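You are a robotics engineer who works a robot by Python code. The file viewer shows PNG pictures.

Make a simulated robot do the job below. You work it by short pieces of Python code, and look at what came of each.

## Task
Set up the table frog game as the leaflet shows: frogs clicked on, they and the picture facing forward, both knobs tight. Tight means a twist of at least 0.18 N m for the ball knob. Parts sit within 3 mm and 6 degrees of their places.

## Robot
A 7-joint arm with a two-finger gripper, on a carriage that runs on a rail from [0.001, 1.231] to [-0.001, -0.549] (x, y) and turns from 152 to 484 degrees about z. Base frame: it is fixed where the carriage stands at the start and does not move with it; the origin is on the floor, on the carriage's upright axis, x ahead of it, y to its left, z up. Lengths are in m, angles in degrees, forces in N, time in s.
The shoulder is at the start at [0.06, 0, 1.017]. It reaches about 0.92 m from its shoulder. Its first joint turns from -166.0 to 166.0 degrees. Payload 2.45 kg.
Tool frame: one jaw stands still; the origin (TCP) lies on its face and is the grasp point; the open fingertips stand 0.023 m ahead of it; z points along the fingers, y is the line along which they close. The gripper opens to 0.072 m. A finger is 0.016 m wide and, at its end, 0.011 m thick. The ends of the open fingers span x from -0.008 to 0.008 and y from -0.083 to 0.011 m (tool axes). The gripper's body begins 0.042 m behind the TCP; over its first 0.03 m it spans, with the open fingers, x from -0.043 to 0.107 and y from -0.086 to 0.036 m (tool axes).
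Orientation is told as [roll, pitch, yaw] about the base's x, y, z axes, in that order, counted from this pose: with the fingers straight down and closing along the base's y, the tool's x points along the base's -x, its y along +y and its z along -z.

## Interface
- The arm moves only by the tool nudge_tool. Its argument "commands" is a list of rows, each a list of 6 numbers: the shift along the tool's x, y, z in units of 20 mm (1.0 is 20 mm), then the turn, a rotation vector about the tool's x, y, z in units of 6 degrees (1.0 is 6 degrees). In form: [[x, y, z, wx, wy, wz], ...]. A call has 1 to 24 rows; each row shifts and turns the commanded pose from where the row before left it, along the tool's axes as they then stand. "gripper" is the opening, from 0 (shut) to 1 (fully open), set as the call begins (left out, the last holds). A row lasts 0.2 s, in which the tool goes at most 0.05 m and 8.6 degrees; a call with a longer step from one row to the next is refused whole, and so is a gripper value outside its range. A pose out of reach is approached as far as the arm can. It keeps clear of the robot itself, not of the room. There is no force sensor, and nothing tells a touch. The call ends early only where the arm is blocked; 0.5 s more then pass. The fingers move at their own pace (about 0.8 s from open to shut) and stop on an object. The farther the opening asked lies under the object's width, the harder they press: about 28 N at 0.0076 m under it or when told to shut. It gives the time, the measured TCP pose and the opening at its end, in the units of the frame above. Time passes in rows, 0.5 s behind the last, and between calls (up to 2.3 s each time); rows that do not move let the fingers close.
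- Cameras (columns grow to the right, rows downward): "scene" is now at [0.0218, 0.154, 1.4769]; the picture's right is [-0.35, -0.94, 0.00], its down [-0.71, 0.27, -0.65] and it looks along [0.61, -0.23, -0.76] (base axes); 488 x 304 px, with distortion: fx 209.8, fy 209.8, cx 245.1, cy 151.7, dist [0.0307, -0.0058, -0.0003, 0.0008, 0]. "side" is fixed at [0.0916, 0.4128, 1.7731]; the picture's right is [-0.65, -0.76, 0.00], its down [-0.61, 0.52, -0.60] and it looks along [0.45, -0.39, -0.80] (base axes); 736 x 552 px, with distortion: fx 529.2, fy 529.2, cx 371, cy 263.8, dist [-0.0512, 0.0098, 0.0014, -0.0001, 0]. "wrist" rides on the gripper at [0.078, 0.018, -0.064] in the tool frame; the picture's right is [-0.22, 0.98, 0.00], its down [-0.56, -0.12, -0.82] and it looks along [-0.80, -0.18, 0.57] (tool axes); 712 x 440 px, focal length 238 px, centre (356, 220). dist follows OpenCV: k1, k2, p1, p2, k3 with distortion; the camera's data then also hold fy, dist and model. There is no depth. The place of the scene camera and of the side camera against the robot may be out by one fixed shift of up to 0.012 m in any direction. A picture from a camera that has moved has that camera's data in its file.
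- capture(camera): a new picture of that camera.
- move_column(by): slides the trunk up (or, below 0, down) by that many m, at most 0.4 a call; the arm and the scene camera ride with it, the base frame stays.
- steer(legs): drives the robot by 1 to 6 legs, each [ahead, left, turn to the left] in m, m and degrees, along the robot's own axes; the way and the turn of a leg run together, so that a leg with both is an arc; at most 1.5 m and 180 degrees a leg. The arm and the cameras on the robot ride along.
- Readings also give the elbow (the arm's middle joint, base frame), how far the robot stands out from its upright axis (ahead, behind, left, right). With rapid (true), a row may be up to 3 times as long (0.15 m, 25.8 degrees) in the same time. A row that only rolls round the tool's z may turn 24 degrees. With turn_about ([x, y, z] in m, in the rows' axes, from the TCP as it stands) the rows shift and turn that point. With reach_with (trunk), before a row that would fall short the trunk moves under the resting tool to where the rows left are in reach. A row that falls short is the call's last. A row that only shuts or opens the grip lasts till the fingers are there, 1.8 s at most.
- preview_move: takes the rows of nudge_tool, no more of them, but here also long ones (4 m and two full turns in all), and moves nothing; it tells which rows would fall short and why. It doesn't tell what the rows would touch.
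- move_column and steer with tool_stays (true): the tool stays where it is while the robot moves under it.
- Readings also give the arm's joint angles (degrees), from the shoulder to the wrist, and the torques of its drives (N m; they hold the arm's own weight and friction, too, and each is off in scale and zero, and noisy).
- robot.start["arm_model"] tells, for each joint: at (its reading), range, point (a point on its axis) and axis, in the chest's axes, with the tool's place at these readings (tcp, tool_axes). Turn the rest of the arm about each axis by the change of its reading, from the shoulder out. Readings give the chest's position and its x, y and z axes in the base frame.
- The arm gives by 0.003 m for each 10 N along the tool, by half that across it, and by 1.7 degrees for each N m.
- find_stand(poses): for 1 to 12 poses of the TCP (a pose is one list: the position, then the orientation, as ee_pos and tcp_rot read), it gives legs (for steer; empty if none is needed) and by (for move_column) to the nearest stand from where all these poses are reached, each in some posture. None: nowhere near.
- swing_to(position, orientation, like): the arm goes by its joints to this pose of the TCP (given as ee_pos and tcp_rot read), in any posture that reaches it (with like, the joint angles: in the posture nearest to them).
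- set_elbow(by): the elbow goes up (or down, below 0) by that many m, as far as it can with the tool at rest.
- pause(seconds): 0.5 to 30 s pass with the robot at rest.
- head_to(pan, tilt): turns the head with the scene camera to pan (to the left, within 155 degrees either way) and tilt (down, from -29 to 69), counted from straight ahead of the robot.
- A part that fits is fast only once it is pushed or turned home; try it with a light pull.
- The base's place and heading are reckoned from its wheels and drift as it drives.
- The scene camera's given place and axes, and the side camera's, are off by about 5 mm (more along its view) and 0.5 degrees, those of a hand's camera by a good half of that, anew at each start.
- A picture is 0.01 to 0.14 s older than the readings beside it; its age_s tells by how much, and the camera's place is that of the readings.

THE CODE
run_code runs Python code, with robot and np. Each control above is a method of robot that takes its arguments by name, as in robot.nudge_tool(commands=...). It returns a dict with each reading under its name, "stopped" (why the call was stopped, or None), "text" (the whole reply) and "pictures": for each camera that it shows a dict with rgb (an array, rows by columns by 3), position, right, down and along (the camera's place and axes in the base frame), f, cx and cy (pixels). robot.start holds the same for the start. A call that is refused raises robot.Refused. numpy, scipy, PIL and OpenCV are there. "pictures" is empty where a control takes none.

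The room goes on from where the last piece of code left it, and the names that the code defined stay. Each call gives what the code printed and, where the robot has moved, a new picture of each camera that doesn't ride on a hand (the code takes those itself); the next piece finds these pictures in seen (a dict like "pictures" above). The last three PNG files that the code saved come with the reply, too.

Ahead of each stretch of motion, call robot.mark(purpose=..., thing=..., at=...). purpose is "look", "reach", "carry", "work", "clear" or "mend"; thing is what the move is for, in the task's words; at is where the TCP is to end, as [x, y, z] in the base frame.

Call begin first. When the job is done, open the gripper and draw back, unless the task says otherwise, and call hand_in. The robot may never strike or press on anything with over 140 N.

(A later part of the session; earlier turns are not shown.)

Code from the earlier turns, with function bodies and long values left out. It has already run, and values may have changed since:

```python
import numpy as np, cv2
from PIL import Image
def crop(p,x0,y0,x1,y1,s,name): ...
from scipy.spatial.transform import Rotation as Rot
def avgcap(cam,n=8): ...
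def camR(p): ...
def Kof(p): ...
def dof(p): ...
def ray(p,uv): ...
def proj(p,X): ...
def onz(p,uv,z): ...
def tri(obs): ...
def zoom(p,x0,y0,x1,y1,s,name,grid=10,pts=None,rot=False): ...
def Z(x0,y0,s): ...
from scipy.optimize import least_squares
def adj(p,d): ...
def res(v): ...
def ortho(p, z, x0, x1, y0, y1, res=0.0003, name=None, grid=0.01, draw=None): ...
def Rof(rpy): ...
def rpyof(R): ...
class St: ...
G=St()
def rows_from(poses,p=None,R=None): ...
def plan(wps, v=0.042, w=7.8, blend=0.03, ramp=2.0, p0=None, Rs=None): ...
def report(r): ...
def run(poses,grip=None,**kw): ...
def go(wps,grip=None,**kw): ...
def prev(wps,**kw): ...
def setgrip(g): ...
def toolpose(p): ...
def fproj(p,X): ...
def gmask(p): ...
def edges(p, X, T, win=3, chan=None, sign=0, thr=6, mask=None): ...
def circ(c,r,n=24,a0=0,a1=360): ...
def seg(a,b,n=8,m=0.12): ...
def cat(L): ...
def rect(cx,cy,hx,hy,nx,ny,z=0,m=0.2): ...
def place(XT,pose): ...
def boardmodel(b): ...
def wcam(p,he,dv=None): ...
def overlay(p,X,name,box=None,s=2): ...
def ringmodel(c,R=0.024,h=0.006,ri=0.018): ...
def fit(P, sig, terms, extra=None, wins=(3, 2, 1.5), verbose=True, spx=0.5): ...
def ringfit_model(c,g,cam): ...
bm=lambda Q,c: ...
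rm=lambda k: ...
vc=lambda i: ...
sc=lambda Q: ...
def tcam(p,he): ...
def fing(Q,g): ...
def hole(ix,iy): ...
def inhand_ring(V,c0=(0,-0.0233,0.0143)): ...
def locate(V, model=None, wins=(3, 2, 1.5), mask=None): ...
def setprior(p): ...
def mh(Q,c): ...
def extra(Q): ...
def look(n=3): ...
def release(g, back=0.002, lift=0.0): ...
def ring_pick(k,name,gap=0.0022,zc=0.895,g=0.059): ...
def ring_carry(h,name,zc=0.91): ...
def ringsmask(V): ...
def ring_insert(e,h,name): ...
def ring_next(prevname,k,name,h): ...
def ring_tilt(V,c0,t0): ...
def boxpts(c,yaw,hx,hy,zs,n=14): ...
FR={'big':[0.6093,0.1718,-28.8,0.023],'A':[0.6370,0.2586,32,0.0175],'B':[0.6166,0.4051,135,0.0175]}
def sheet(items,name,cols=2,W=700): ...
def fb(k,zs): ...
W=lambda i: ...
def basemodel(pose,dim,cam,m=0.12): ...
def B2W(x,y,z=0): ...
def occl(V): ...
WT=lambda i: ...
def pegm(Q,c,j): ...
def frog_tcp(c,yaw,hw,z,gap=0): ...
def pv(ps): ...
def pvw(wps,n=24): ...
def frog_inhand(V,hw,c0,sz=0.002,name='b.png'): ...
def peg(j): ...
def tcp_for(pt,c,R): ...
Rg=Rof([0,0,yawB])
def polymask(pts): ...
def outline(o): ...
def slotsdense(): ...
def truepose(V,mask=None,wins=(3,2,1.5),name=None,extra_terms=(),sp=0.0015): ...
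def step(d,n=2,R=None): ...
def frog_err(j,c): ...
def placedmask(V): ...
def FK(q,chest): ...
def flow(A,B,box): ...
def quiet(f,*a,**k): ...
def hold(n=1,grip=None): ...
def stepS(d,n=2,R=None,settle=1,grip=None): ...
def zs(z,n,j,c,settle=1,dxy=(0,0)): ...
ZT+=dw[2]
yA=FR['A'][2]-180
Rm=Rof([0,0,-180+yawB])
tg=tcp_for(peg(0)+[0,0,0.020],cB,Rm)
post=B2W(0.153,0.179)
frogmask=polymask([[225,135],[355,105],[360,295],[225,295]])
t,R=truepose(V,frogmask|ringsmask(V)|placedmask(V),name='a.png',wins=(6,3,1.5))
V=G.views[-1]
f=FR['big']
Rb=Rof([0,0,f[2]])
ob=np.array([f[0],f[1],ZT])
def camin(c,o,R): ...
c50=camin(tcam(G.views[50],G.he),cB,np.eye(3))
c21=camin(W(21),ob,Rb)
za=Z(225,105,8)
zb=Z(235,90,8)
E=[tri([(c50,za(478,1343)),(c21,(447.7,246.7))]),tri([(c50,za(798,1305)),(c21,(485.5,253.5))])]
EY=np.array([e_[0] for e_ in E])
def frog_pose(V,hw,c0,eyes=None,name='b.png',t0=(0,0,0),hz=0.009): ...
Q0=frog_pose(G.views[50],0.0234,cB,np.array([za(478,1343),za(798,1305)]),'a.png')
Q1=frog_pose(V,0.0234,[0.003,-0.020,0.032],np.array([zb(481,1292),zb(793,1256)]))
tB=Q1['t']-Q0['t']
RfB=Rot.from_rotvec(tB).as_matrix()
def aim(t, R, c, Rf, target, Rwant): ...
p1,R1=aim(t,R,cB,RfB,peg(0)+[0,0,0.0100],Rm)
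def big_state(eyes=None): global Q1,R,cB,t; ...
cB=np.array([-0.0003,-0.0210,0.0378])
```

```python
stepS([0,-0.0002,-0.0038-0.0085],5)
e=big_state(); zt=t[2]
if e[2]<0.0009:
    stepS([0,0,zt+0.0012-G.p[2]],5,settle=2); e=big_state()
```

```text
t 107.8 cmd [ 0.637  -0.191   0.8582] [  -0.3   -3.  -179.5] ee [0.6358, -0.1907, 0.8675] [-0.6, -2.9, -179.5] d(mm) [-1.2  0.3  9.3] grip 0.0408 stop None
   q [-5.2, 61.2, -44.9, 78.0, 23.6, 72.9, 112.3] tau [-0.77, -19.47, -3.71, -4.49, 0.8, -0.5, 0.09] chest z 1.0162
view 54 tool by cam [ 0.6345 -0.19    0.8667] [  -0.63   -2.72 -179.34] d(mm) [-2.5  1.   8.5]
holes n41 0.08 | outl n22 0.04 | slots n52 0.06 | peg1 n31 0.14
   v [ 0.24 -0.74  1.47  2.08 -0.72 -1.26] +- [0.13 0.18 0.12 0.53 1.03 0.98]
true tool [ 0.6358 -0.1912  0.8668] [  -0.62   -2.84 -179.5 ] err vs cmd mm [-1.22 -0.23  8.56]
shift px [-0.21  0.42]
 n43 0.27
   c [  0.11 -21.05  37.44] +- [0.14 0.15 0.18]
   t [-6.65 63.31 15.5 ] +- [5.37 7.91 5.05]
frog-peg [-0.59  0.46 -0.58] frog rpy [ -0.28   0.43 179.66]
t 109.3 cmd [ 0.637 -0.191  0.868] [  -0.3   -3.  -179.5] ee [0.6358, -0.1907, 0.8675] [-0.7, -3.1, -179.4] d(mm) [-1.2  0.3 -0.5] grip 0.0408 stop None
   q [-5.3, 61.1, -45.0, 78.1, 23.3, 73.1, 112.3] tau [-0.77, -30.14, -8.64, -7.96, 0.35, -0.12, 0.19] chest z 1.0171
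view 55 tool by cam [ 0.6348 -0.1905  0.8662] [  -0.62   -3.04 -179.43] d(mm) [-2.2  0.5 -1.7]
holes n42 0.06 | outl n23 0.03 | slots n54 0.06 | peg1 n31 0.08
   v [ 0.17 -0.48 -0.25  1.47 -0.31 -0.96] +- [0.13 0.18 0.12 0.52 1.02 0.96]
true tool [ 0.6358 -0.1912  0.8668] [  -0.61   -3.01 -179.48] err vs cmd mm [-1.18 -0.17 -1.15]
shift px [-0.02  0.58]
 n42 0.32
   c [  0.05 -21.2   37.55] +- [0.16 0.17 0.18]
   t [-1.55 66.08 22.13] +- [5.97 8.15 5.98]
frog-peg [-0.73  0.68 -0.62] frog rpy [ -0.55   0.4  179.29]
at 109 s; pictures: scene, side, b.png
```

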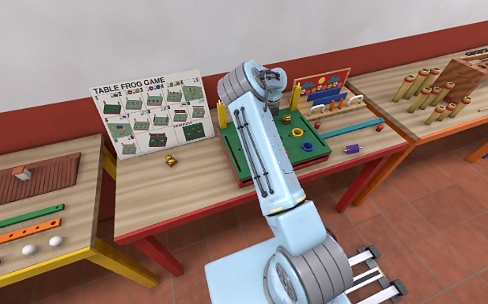

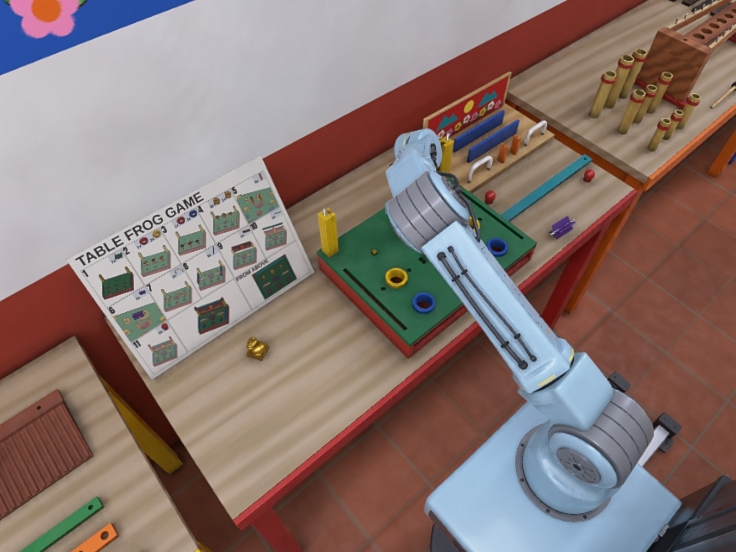

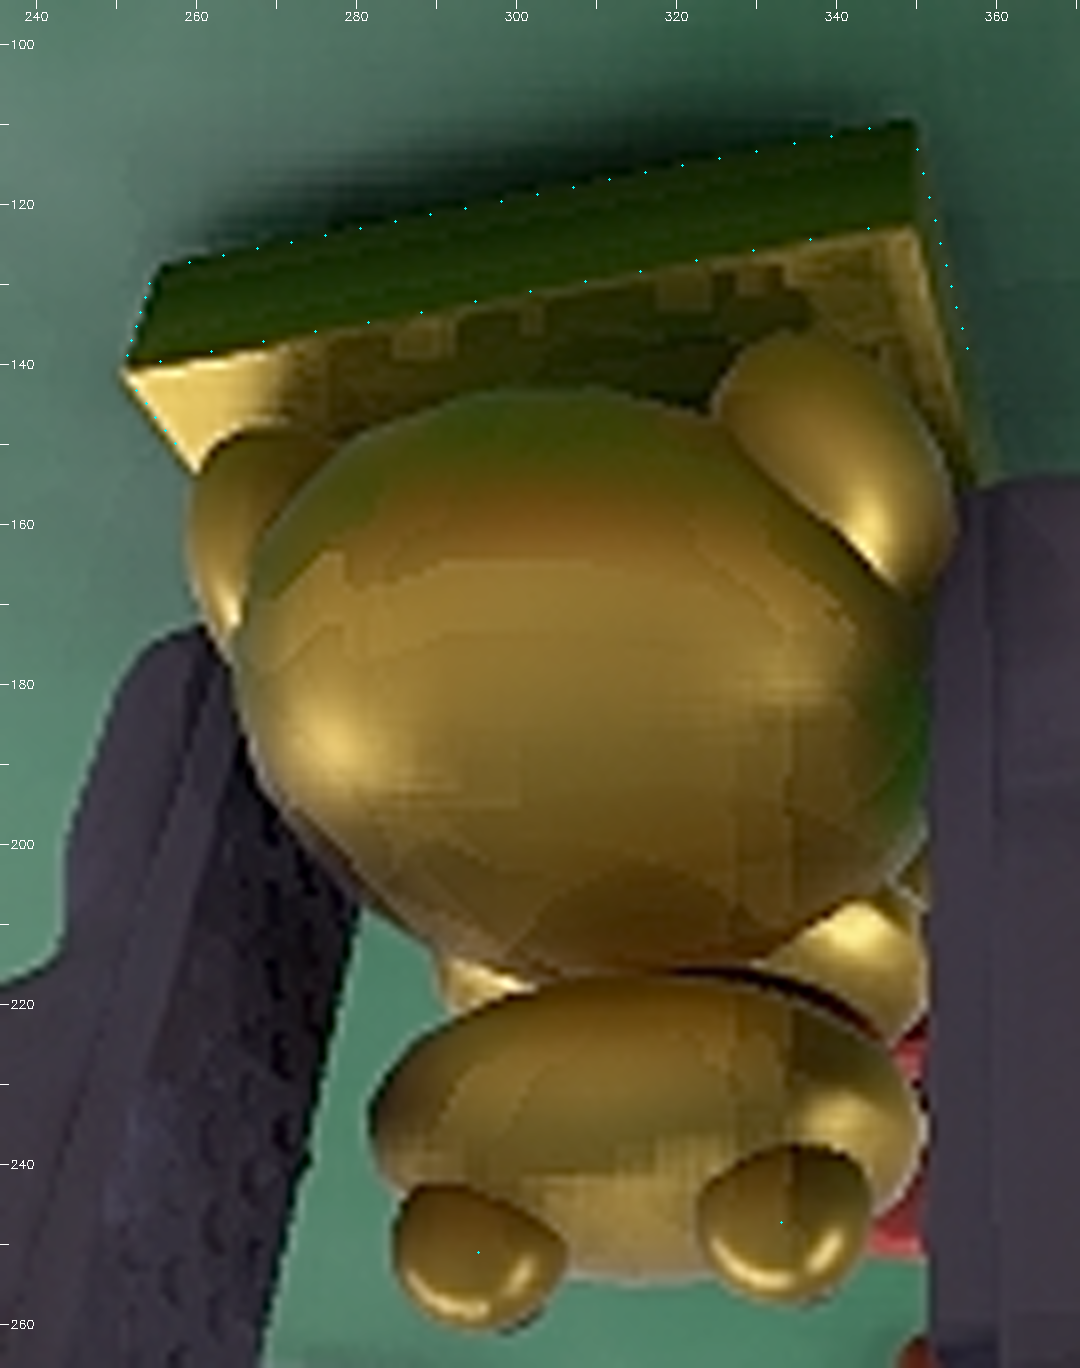

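```python
G.boxes.append((0.085,0,0.028,0.025,0,0.06))
robot.mark(purpose='clear',thing='big frog',at=list(G.p+[0,-0.002,0]))
run([(G.p+[0,0,-0.0015],G.R.copy()),(G.p+[0,-0.0025,-0.001],G.R.copy())],0.049)
G.p+=[0,-0.0003,0.001]
pa=frog_tcp(FR['A'],yA,0.018,ZT+0.0258,0.003)
robot.mark(purpose='reach',thing='small frog',at=list(pa))
ps=plan([([G.p[0]-0.004,G.p[1],0.955],[0,0,-180]),([0.585,0.01,0.965],[0,0,-165]),([pa[0]-0.012,pa[1],0.93],[0,0,yA]),(pa+[0,0,0.05],[0,0,yA]),(pa,[0,0,yA])],blend=0.035); print(len(ps))
run(ps)
V=look(); zoom(V,180,60,460,300,5,'a.png'); Qi=frog_inhand(V,0.018,[0,-0.021,0.0258])
```

```text
t 110.2 cmd [ 0.637  -0.1935  0.867 ] [  -0.3   -3.  -179.5] ee [0.6375, -0.1933, 0.8673] [-0.7, -3.1, -179.4] d(mm) [0.5 0.2 0.3] grip 0.0488 stop None
   q [-5.0, 61.2, -45.0, 77.7, 23.1, 73.3, 112.2] tau [-0.83, -26.4, -7.08, -5.54, 0.07, 0.12, 0.07] chest z 1.0173
19
t 114.4 cmd [0.6475 0.2418 0.7867] [   0.     0.  -149.7] ee [0.6493, 0.2434, 0.7868] [-0.2, 0.1, -149.7] d(mm) [1.8 1.6 0.1] grip 0.0488 stop None
   q [-41.1, 68.9, -37.8, 71.5, 27.9, 63.5, 127.8] tau [-0.39, -27.53, -6.07, -5.37, 0.22, 0.02, 0.04] chest z 1.0173
view 56 tool by cam [0.6469 0.2436 0.7866] [  -0.31    0.19 -149.6 ] d(mm) [-0.6  1.8 -0.1]
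 n34 0.10
   c [ -2.59 -21.    26.18] +- [0.21 0.16 0.31]
   t [-0.16  0.11 -1.64] +- [2.97 2.99 4.44]
at 114 s; pictures: scene, side, a.png, b.png
```

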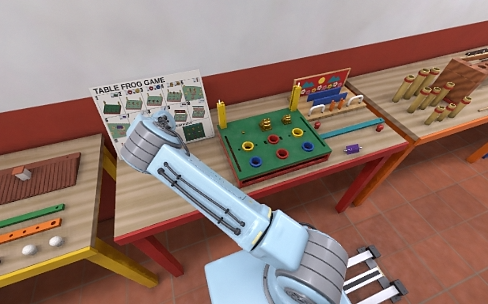

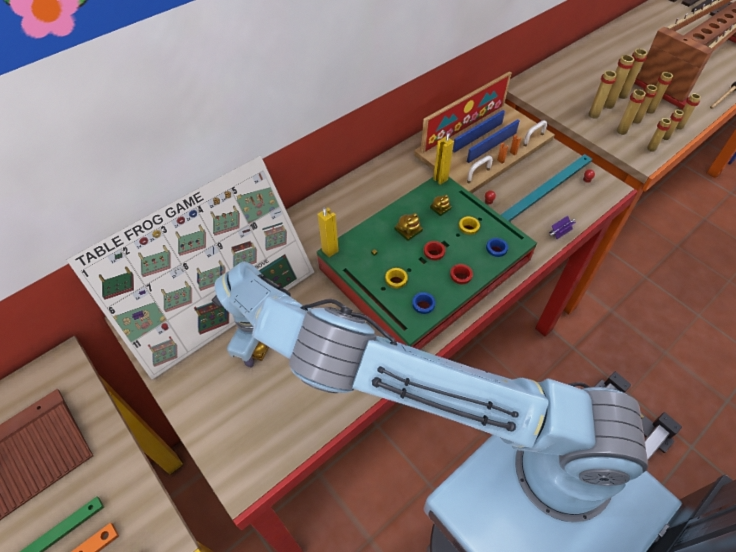

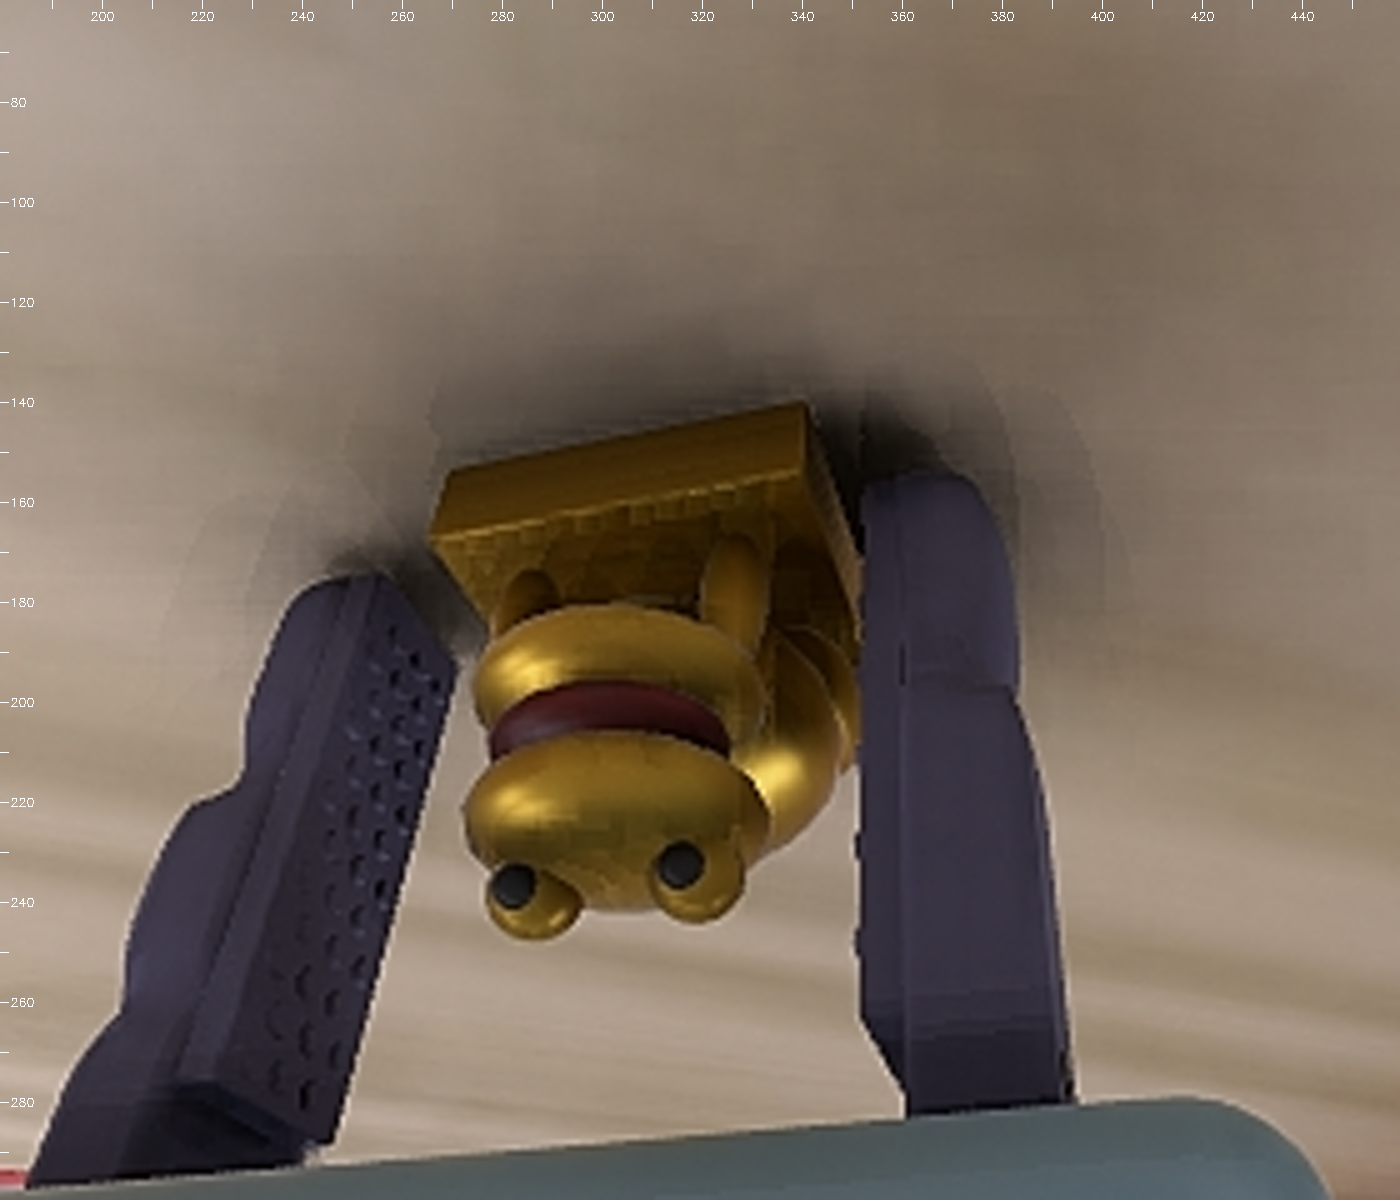

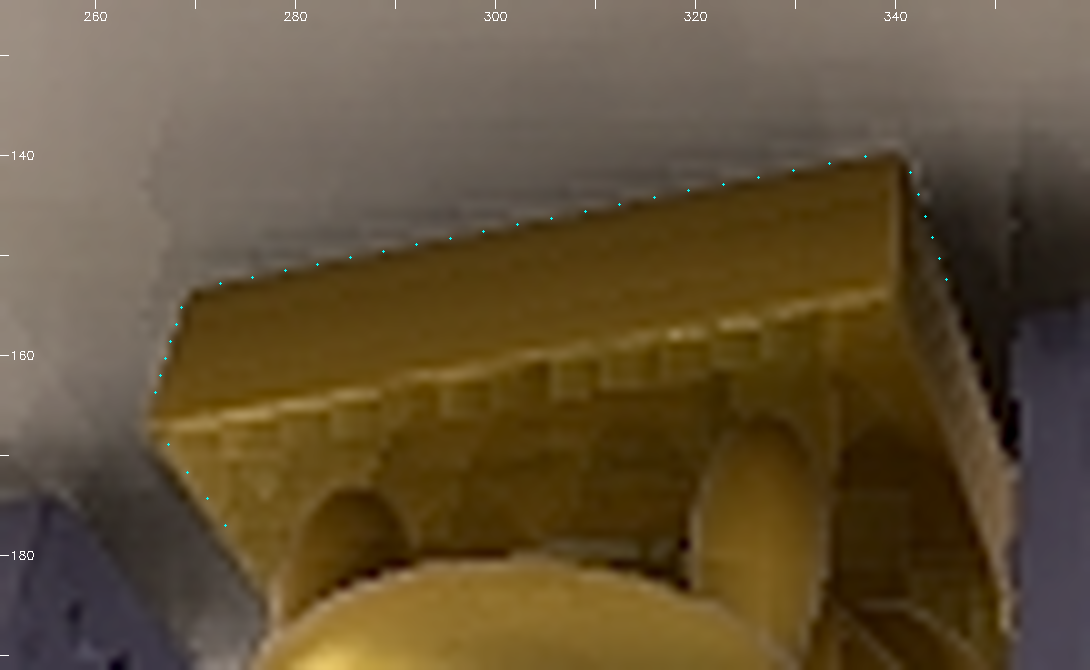

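```python
stepS(G.R@np.array([-0.002,-0.0025,0.0007]),1,settle=0)
setgrip(0)
V=look(); Qi=frog_inhand(V,0.018,[0,-0.018,0.0255]); cA=Qi['c']+[0.0003,0.0001,-0.0004]; iA=len(G.views)-1
assert 0.034<G.r['grip_width']<0.0365 and 0.0242<cA[2]<0.0275
tg=tcp_for(peg(1)+[0,0,0.019],cA,Rg)
robot.mark(purpose='carry',thing='small frog',at=list(tg))
ps=plan([([G.p[0]-0.006,G.p[1],0.86],[0,0,yA+2]),([0.585,0.16,0.92],[0,0,-95]),([0.575,0.02,0.925],[0,0,-35]),([tg[0]-0.004,tg[1],0.915],[0,0,-1]),(tg+[0,0,0.012],Rg),(tg,Rg)],blend=0.035); print(len(ps))
def mind(ps,pt,pts=[(0.107,0.036),(0.107,0),(-0.043,0.036),(-0.043,-0.03),(-0.02,-0.1),(0.02,-0.1),(0.02,0.036)]): return min(np.linalg.norm((p+R_@np.array([x,y,0]))[:2]-pt[:2]) for p,R_ in ps for x,y in pts)
print('min post dist',mind(ps,post)); assert mind(ps,post)>0.03
run(ps+[ps[-1]])
frogmask=polymask([[235,135],[352,110],[358,275],[235,275]]); G.freepegs=[]
V=look(); t,R=truepose(V,frogmask|ringsmask(V)|placedmask(V),name='a.png'); e=t+R@cA-peg(1); print('frog-peg',(e*1e3).round(2),'shift',flow(G.views[iA],V,(275,175,335,245)))
Qi=frog_inhand(V,0.018,cA)
```

```text
t 115.1 cmd [0.6445 0.243  0.786 ] [   0.     0.  -149.7] ee [0.6457, 0.2441, 0.7849] [-0.1, 0.1, -149.7] d(mm) [ 1.2  1.1 -1.1] grip 0.0488 stop None
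   q [-41.5, 68.6, -37.7, 72.4, 28.2, 62.9, 127.8] tau [-1.08, -28.2, -6.36, -5.32, 0.25, 0.17, 0.13] chest z 1.0173
t 116.0 cmd [0.6445 0.243  0.786 ] [   0.     0.  -149.7] ee [0.6456, 0.2442, 0.7849] [-0.1, 0.1, -149.7] d(mm) [ 1.1  1.2 -1.1] grip 0.0356 stop None
   q [-41.5, 68.6, -37.7, 72.4, 28.2, 62.9, 127.8] tau [-0.8, -28.2, -6.4, -5.42, 0.16, -0.03, 0.1] chest z 1.0173
view 57 tool by cam [0.6442 0.2429 0.785 ] [  -0.17    0.1  -149.61] d(mm) [-0.3 -0.1 -1. ]
 n31 0.11
   c [ -1.87 -19.82  27.95] +- [0.29 0.24 0.43]
   t [-0.18  0.1  -0.13] +- [2.97 2.99 4.33]
Traceback (most recent call last):
  File "code64", line 5, in <module>
    assert 0.034<G.r['grip_width']<0.0365 and 0.0242<cA[2]<0.0275
           ^^^^^^^^^^^^^^^^^^^^^^^^^^^^^^^^^^^^^^^^^^^^^^^^^^^^^^
AssertionError
at 116 s; pictures: scene, side, b.png
```

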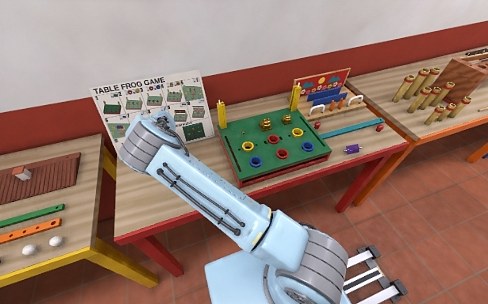

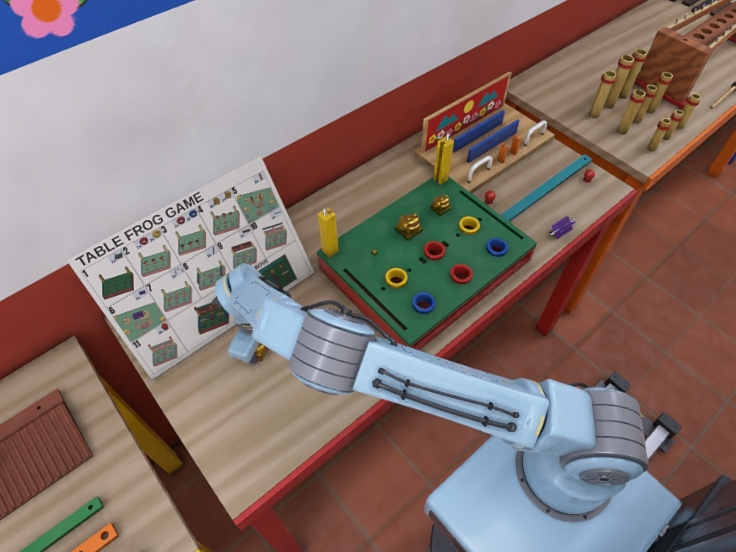

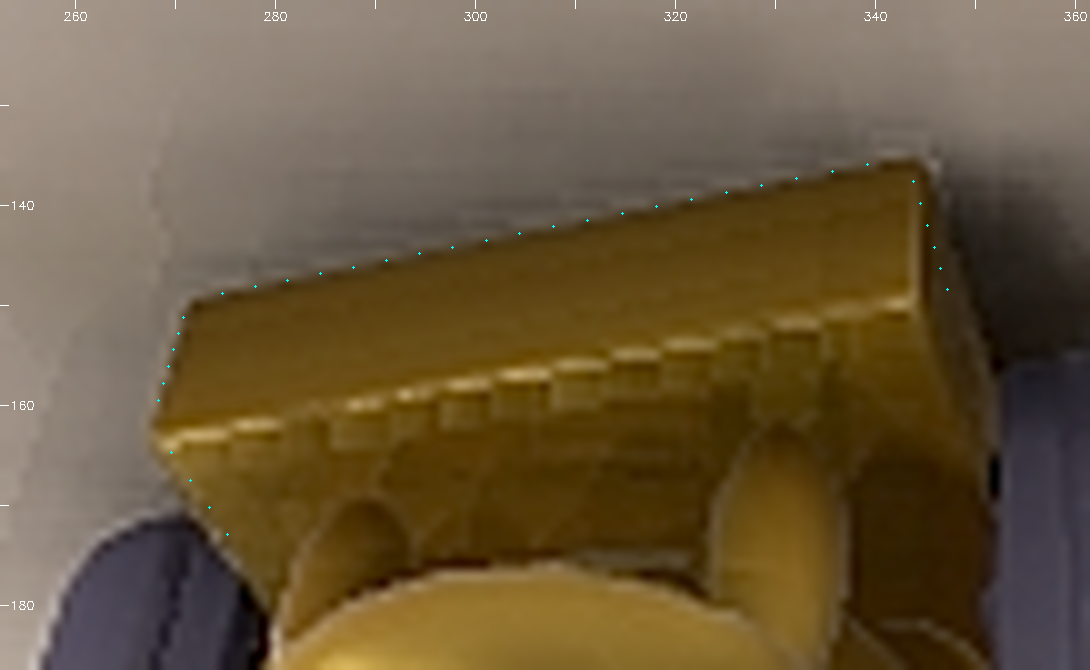

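```python
def frog_in2(V,hw,c0,name='b.png'):
    def m(Q,c):
        X,T=cat([seg([hw,-hw,0],[hw,hw,0],20,0.05),seg([hw,-hw,0],[hw,-hw,-0.0085],8,0.15),seg([hw,hw,0],[hw-0.012,hw,0],8,0.15),seg([hw,-hw,-0.009],[0.009,-hw,-0.009],5,0.2)])
        Rr=Rot.from_rotvec(Q['t']).as_matrix(); return X@Rr.T+Q['c'],T@Rr.T
    Q=fit({'c':c0,'t':[0,0,0]},{'c':(c0,[0.003,0.0002,0.003]),'t':(0,[0.003,0.003,0.01])},[(lambda Q:tcam(V,G.he),m,{})],wins=(2,1),spx=0.3)
    if name: overlay(tcam(V,G.he),m(Q,0)[0],name,'auto')
    return Q
frog_in2(G.views[27],0.018,[0.002,-0.0182,0.023],None)
Qi=frog_in2(V,0.018,[0.0004,-0.0182,0.0245])
```

```text
n41 0.10
   c [  1.75 -18.38  23.32] +- [0.14 0.1  0.22]
   t [-0.86  0.06 -0.26] +- [2.88 2.99 3.65]
 n38 0.09
   c [ -0.23 -18.39  25.54] +- [0.15 0.1  0.23]
   t [-0.74  0.2  -2.03] +- [2.89 2.99 3.84]
at 116 s; pictures: b.png
```

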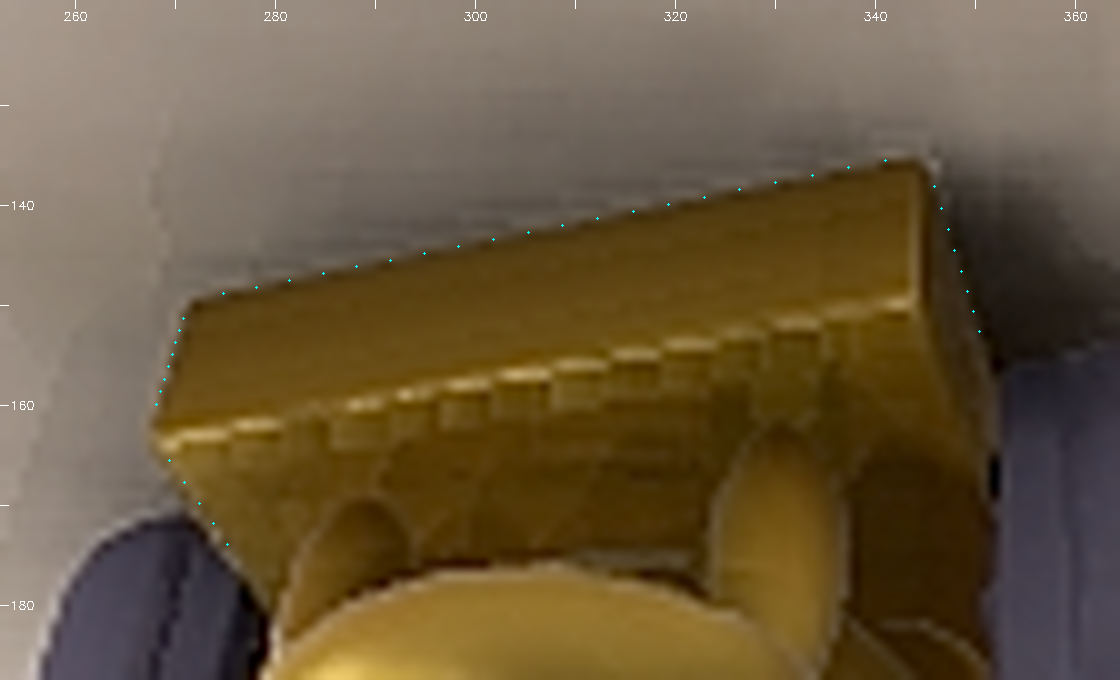

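```python
cA=Qi['c']+[0.00025,0.0002,-0.0003]; iA=len(G.views)-1
tg=tcp_for(peg(1)+[0,0,0.019],cA,Rg)
robot.mark(purpose='carry',thing='small frog',at=list(tg))
ps=plan([([G.p[0]-0.006,G.p[1],0.86],[0,0,yA+2]),([0.585,0.16,0.92],[0,0,-95]),([0.575,0.02,0.925],[0,0,-35]),([tg[0]-0.004,tg[1],0.915],[0,0,-1]),(tg+[0,0,0.012],Rg),(tg,Rg)],blend=0.035); print(len(ps))
def mind(ps,pt,pts=[(0.107,0.036),(0.107,0),(-0.043,0.036),(-0.043,-0.03),(-0.02,-0.1),(0.02,-0.1),(0.02,0.036)]): return min(np.linalg.norm((p+R_@np.array([x,y,0]))[:2]-pt[:2]) for p,R_ in ps for x,y in pts)
post=B2W(0.153,0.179); print('min post dist',mind(ps,post)); assert mind(ps,post)>0.029
run(ps+[ps[-1]])
frogmask=polymask([[235,135],[352,110],[358,275],[235,275]]); G.freepegs=[]
V=look(); t,R=truepose(V,frogmask|ringsmask(V)|placedmask(V),name='a.png'); e=t+R@cA-peg(1); print('frog-peg',(e*1e3).round(2),'shift',flow(G.views[iA],V,(275,175,335,245)))
Qi=frog_in2(V,0.018,cA)
```

```text
24
min post dist 0.03187831538389329
t 121.3 cmd [ 0.6347 -0.0471  0.8744] [ 0.   0.  -0.1] ee [0.635, -0.0462, 0.8744] [0.2, 0.0, -0.2] d(mm) [ 0.3  0.9 -0. ] grip 0.0356 stop None
   q [4.5, 47.5, -0.3, 88.8, -12.9, 51.1, -18.2] tau [-1.0, -25.85, -0.82, -7.45, 0.0, -0.12, 0.14] chest z 1.0173
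t 121.6 cmd [ 0.6347 -0.0471  0.8744] [ 0.   0.  -0.1] ee [0.6352, -0.0458, 0.874] [0.2, 0.0, -0.3] d(mm) [ 0.5  1.3 -0.4] grip 0.0356 stop None
   q [4.4, 47.5, -0.3, 88.7, -12.9, 51.0, -18.2] tau [-0.88, -26.38, -0.73, -7.34, -0.07, -0.03, 0.08] chest z 1.0173
view 58 tool by cam [ 0.6344 -0.0451  0.8736] [ 0.09  0.12 -0.16] d(mm) [-0.2  1.9 -0.8]
holes n9 0.12 | outl n10 0.10 | slots n18 0.19
   v [-0.21  0.06 -0.36 -0.25  0.02 -1.46] +- [0.18 0.17 0.38 2.43 2.34 1.59]
true tool [ 0.6346 -0.0457  0.8736] [ 0.07  0.04 -0.26] err vs cmd mm [-0.1   1.35 -0.87]
Traceback (most recent call last):
  File "code66", line 10, in <module>
    V=look(); t,R=truepose(V,frogmask|ringsmask(V)|placedmask(V),name='a.png'); e=t+R@cA-peg(1); print('frog-peg',(e*1e3).round(2),'shift',flow(G.views[iA],V,(275,175,335,245)))
                                                                                                                                           ~~~~^^^^^^^^^^^^^^^^^^^^^^^^^^^^^^^^^
  File "code46", line 12, in flow
    _,M=cv2.findTransformECC(a,b,np.eye(2,3,dtype=np.float32),cv2.MOTION_TRANSLATION); return M[:,2].round(2)
        ~~~~~~~~~~~~~~~~~~~~^^^^^^^^^^^^^^^^^^^^^^^^^^^^^^^^^^^^^^^^^^^^^^^^^^^^^^^^^
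cv2.error: OpenCV(4.12.0) /io/opencv/modules/video/src/ecc.cpp:589: error: (-7:Iterations do not converge) The algorithm stopped before its convergence. The correlation is going to be minimized. Images may be uncorrelated or non-overlapped in function 'findTransformECC'
at 122 s; pictures: scene, side, a.png
```

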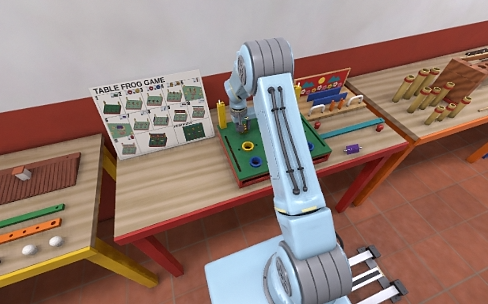

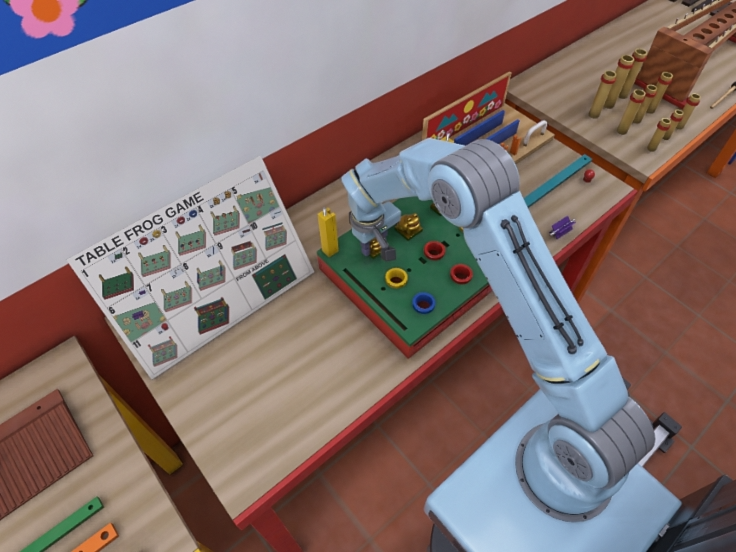

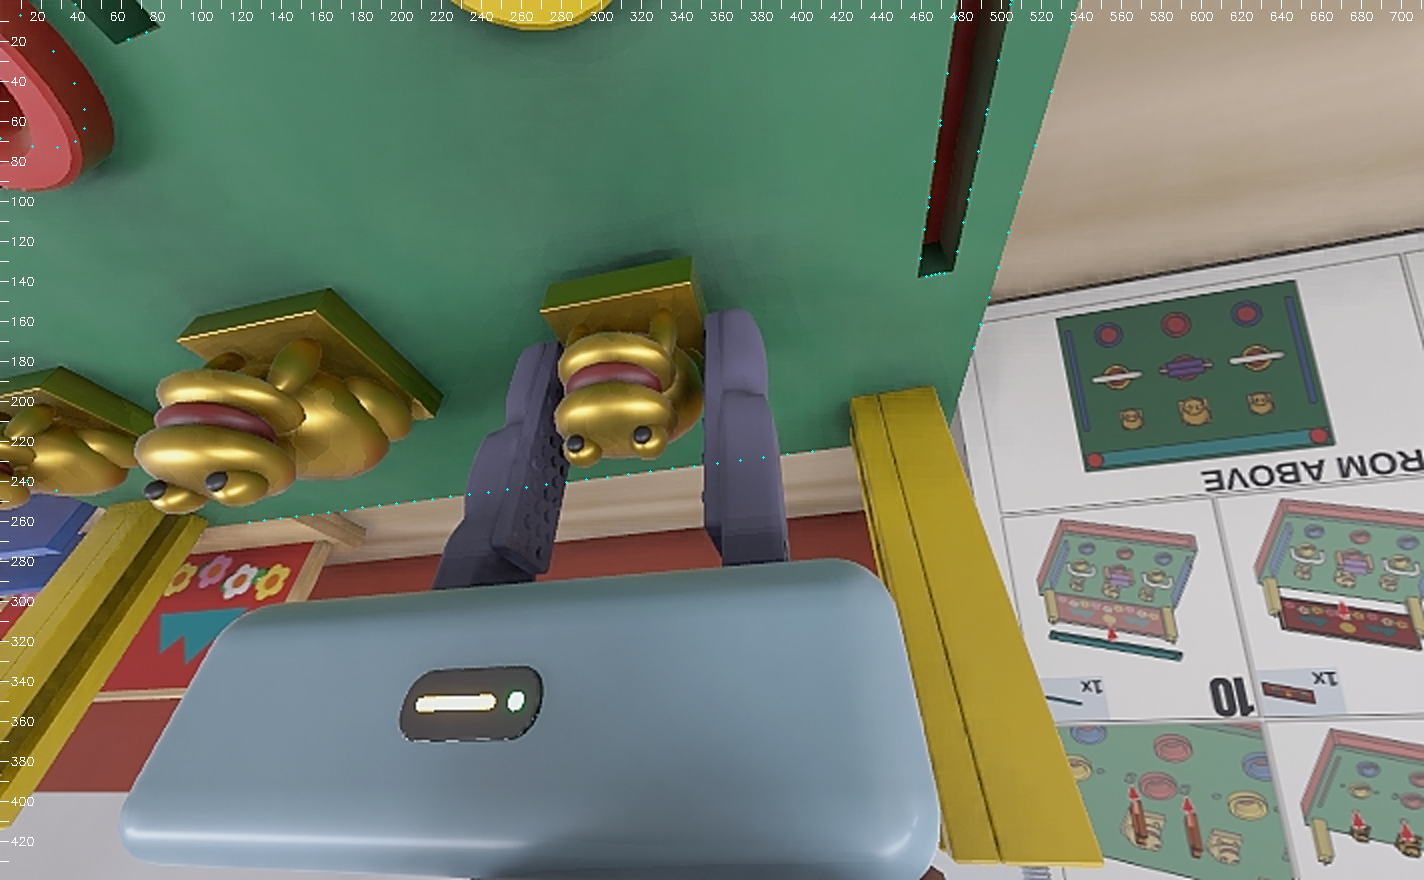

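```python
def gam(V,g=0.7): return np.clip((V['rgb']/255.)**g*255,0,255).astype(np.uint8)
a=zoom(gam(G.views[iA]),245,115,375,255,6,'a.png'); b=zoom(gam(V),245,115,375,255,6,'a.png'); Image.fromarray(np.hstack([a,b])).save('a.png')
SD=slotsdense(); overlay(V['true'],np.vstack([SD[0],outline(G.o)[0]]),'b.png',(410,0,560,240),5)
```

```text
at 122 s; pictures: a.png, b.png
```

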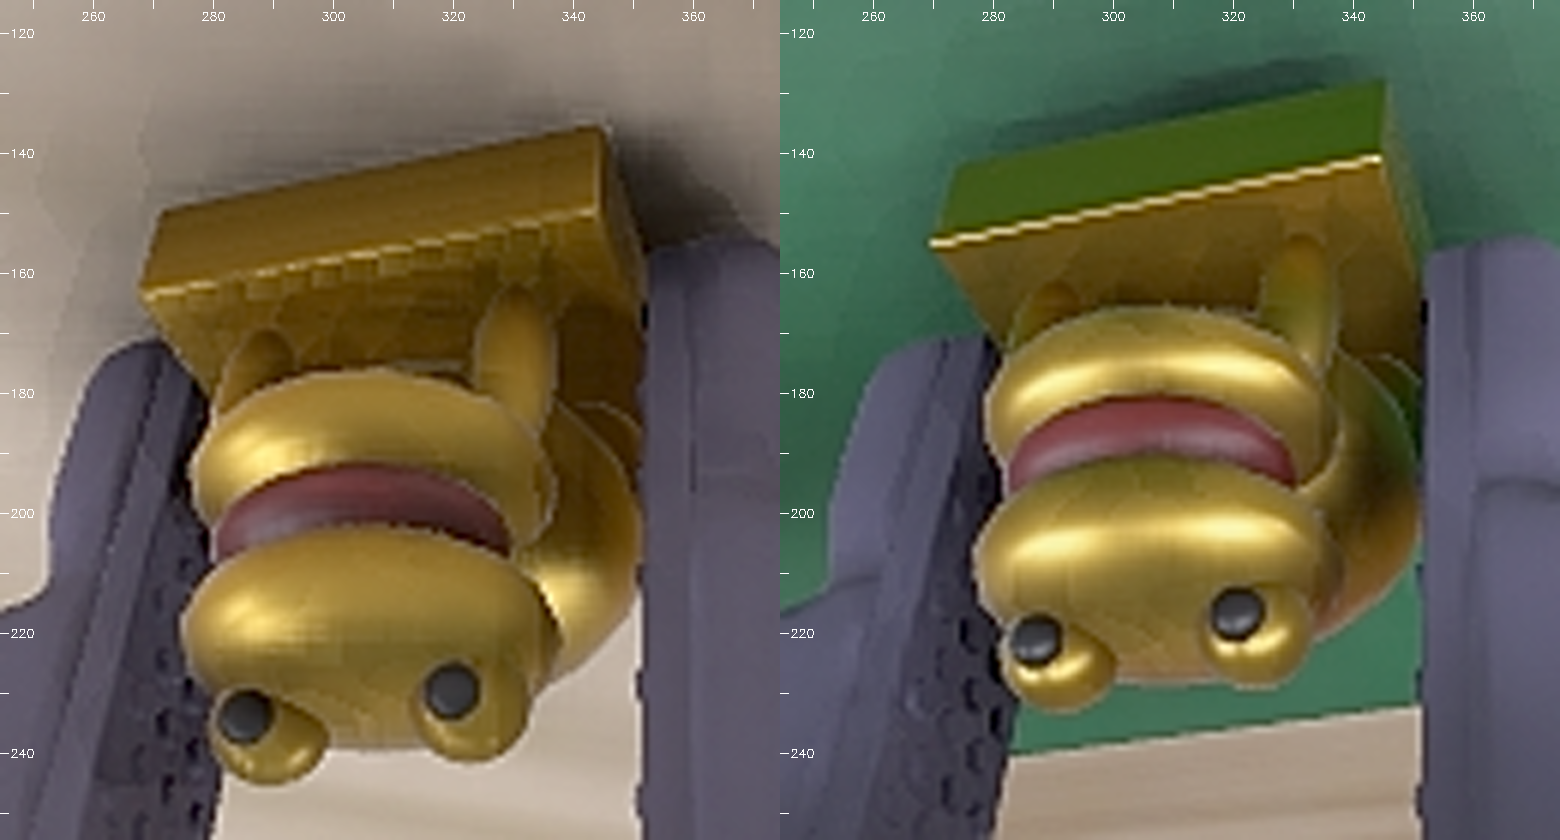

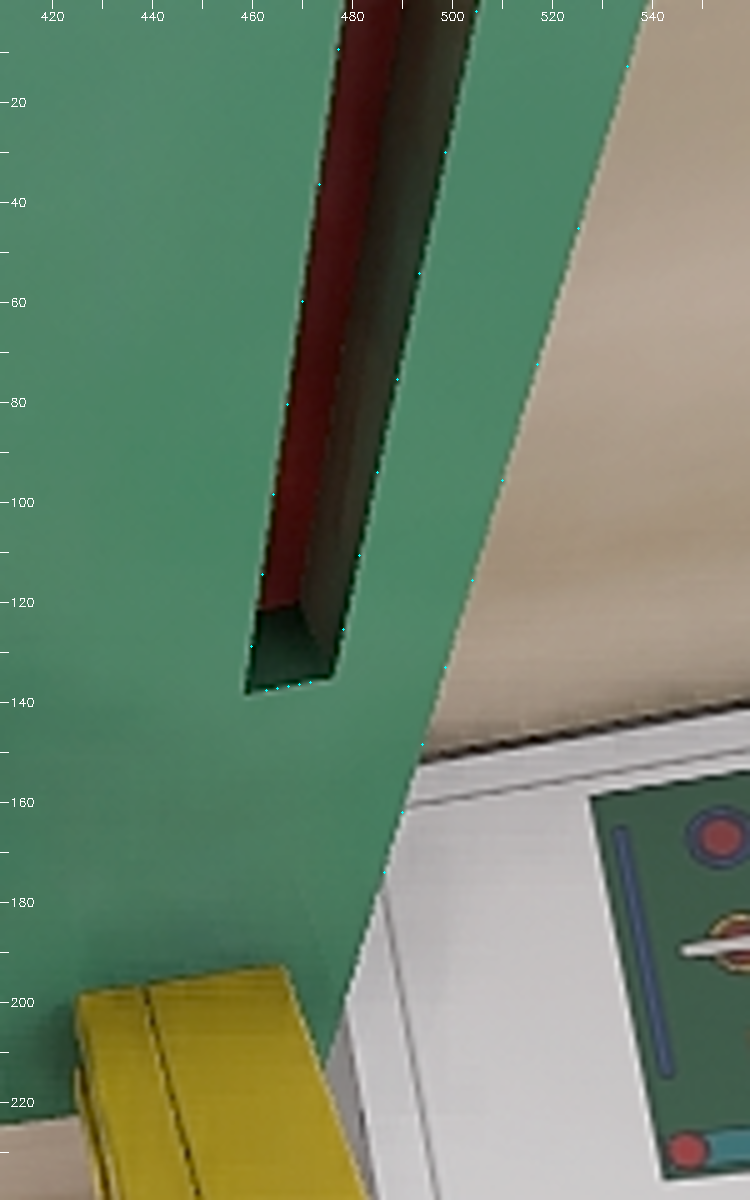

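```python
def blob(V,uv,r=6):
    x,y=int(round(uv[0])),int(round(uv[1])); a=V['rgb'][y-r:y+r+1,x-r:x+r+1].astype(float)
    w=((a[...,0]-a[...,2])<14)&(a.max(-1)<120); ys,xs=np.nonzero(w); return np.array([xs.mean()+x-r,ys.mean()+y-r])
V0=G.views[iA]; pu0=np.array([blob(V0,(285,234)),blob(V0,(320,229.5))]); pu1=np.array([blob(V,(287,221)),blob(V,(320.7,216.7))]); print(pu0,pu1)
cam=tcam(V0,G.he); cA0=Qi['c'].copy() if False else np.array([-0.00023,-0.01839,0.02554])
so=least_squares(lambda v:(fproj(cam,cA0+np.array([[v[0],-v[1],v[2]],[v[0],v[1],v[2]]]))-pu0).ravel(),[0.012,0.007,-0.04],x_scale=1e-3); print(so.x,so.fun)
v=so.x; EYs=np.array([[v[0],-v[1],v[2]],[v[0],v[1],v[2]]])
def frogA_pose(V,c0,t0,pu):
    hw=0.018
    def m(Q,c):
        X,T=cat([seg([hw,-hw,0],[hw,hw,0],20,0.05),seg([hw,-hw,0],[hw,-hw,-0.0085],8,0.15),seg([hw,hw,0],[hw-0.012,hw,0],8,0.15),seg([hw,-hw,-0.009],[0.009,-hw,-0.009],5,0.2)])
        Rr=Rot.from_rotvec(Q['t']).as_matrix(); return X@Rr.T+Q['c'],T@Rr.T
    Q=fit({'c':c0,'t':t0},{'c':(c0,[0.003,0.0004,0.003]),'t':(t0,[0.02,0.05,0.01])},[(lambda Q:cam,m,{})],wins=(2,1),spx=0.3,extra=lambda Q:((fproj(cam,EYs@Rot.from_rotvec(Q['t']).as_matrix().T+Q['c'])-pu)/0.15).ravel())
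    overlay(cam,np.vstack([m(Q,0)[0],EYs@Rot.from_rotvec(Q['t']).as_matrix().T+Q['c']]),'b.png','auto'); return Q
QA=frogA_pose(V,[-0.0002,-0.0183,0.0308],[0,0,0],pu1)
def bigbase(cam): 
    pose=np.r_[peg(0),G.bp[3]]; return cat([place(seg([-0.0234,0.0234,0],[0.0234,0.0234,0],14),pose),place(seg([-0.0234,-0.0234,0],[-0.0234,0.0234,0],14),pose)])
G.boxes=[]
t,R=truepose(V,frogmask|ringsmask(V)|polymask([[0,170],[200,170],[200,270],[0,270]]),extra_terms=[(bigbase(0),dict(name='big'))],name='a.png',wins=(2,1.2))
cA=QA['c']+[0.00025,0.0002,-0.0003]; e=t+R@cA-peg(1); print('frog-peg',(e*1e3).round(2))
```

```text
[[284.54237288 233.89830508]
 [319.6        229.6       ]] [[285.90740741 221.18518519]
 [320.52272727 216.79545455]]
[ 0.01038899  0.00712725 -0.04366349] [ 0.01252122  0.0976757  -0.01217195 -0.09495117]
 n12 0.35
   c [ -0.44 -18.37  30.07] +- [0.2  0.22 0.34]
   t [  6.26 -35.98   9.47] +- [2.84 5.21 4.76]
holes n9 0.08 | outl n11 0.12 | slots n18 0.22 | big n26 0.18
   v [-0.15  0.08 -0.71  1.44 -0.37 -2.15] +- [0.15 0.15 0.13 1.65 2.13 1.26]
true tool [ 0.6346 -0.0457  0.8732] [ 0.17  0.01 -0.3 ] err vs cmd mm [-0.04  1.37 -1.22]
frog-peg [ 0.1   1.48 13.2 ]
at 122 s; pictures: b.png, a.png
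```

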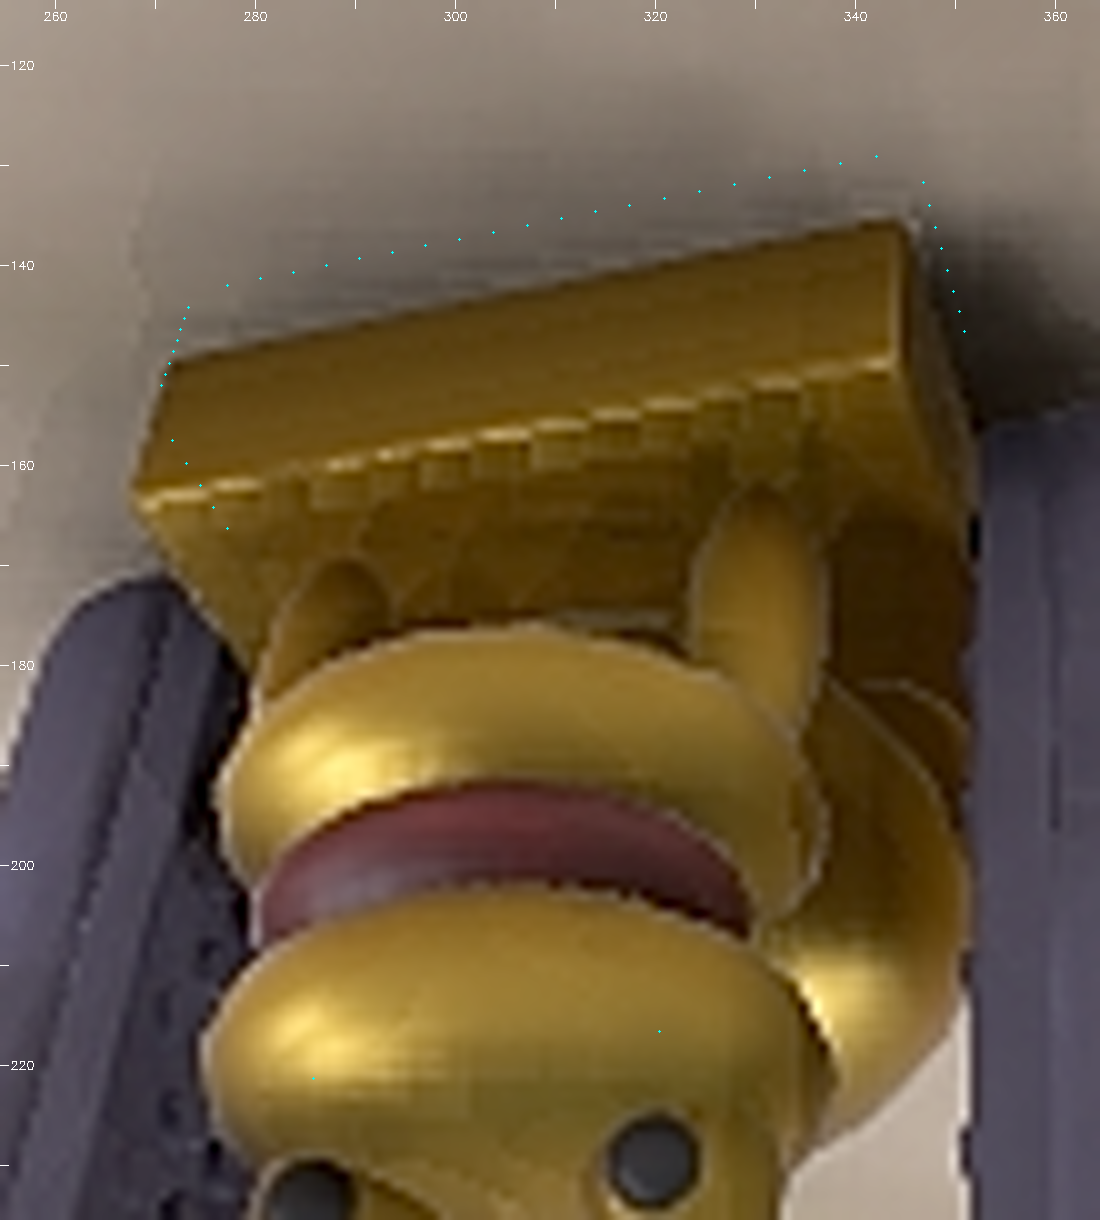

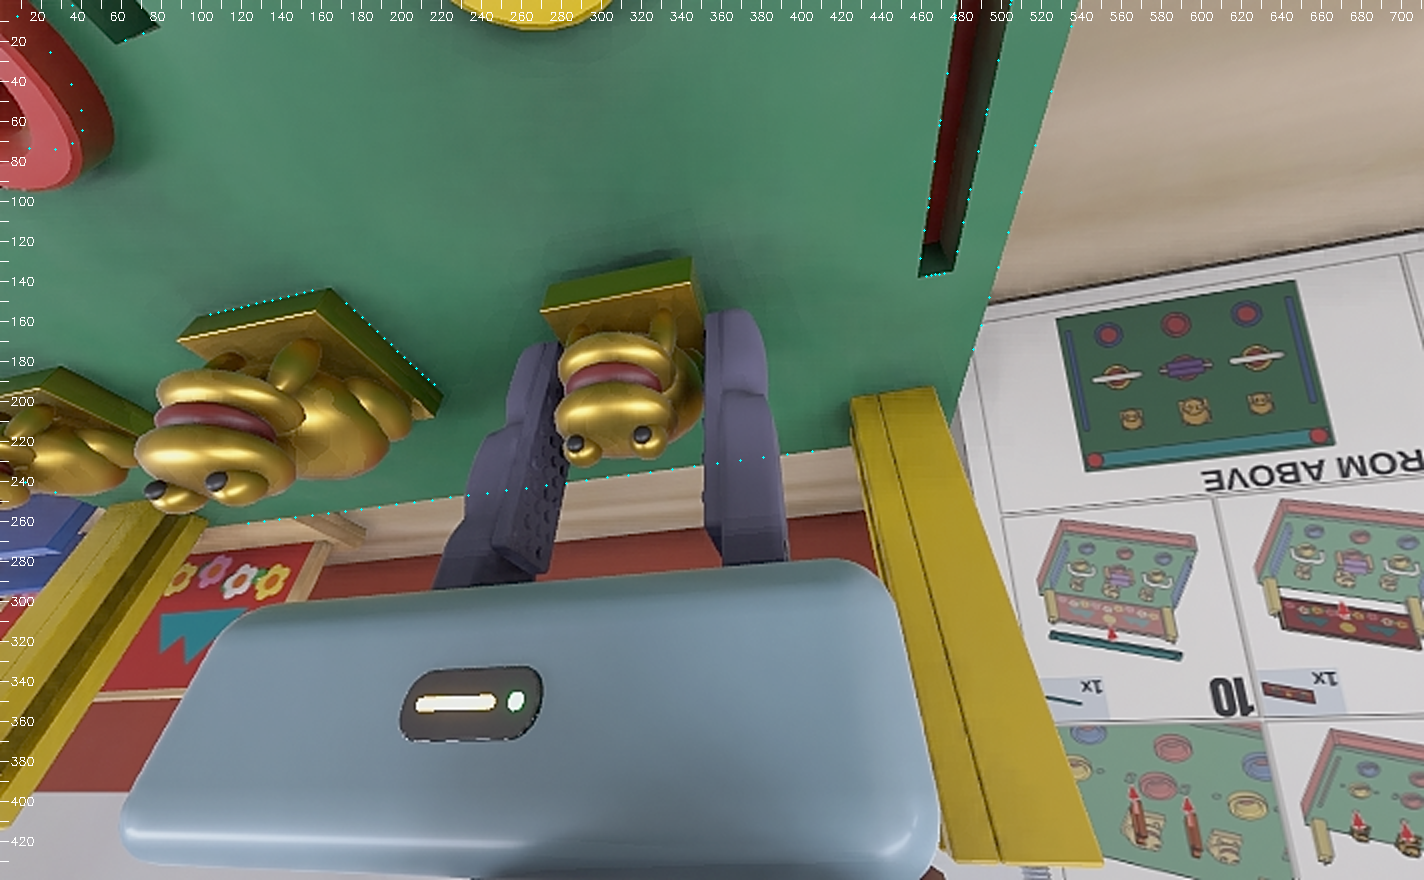

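```python
pu0=np.array([(285.1,234.0),(319.7,229.6)]); pu1=np.array([(286.8,221.1),(320.6,216.8)])
cam=tcam(V0,G.he)
so=least_squares(lambda v:(fproj(cam,cA0+np.array([[v[0],-v[1],v[2]],[v[0],v[1],v[2]]]))-pu0).ravel(),[0.012,0.007,-0.04],x_scale=1e-3); print(so.x,so.fun)
v=so.x; EYs=np.array([[v[0],-v[1],v[2]],[v[0],v[1],v[2]]])
cam=tcam(V,G.he)
QA=frogA_pose(V,[-0.0002,-0.0183,0.0308],[0,0,0],pu1)
cA=QA['c']+[0.00025,0.0002,-0.0003]; e=t+R@cA-peg(1); print('frog-peg',(e*1e3).round(2))
```

```text
[ 0.01011696  0.00705973 -0.04352061] [ 0.00210042  0.01639444 -0.00204256 -0.01594288]
 n39 0.13
   c [ -0.45 -18.46  31.18] +- [0.11 0.09 0.23]
   t [ -0.29 -12.57   0.19] +- [2.2  3.89 3.21]
frog-peg [ 0.11  1.39 12.08]
at 122 s; pictures: b.png
```

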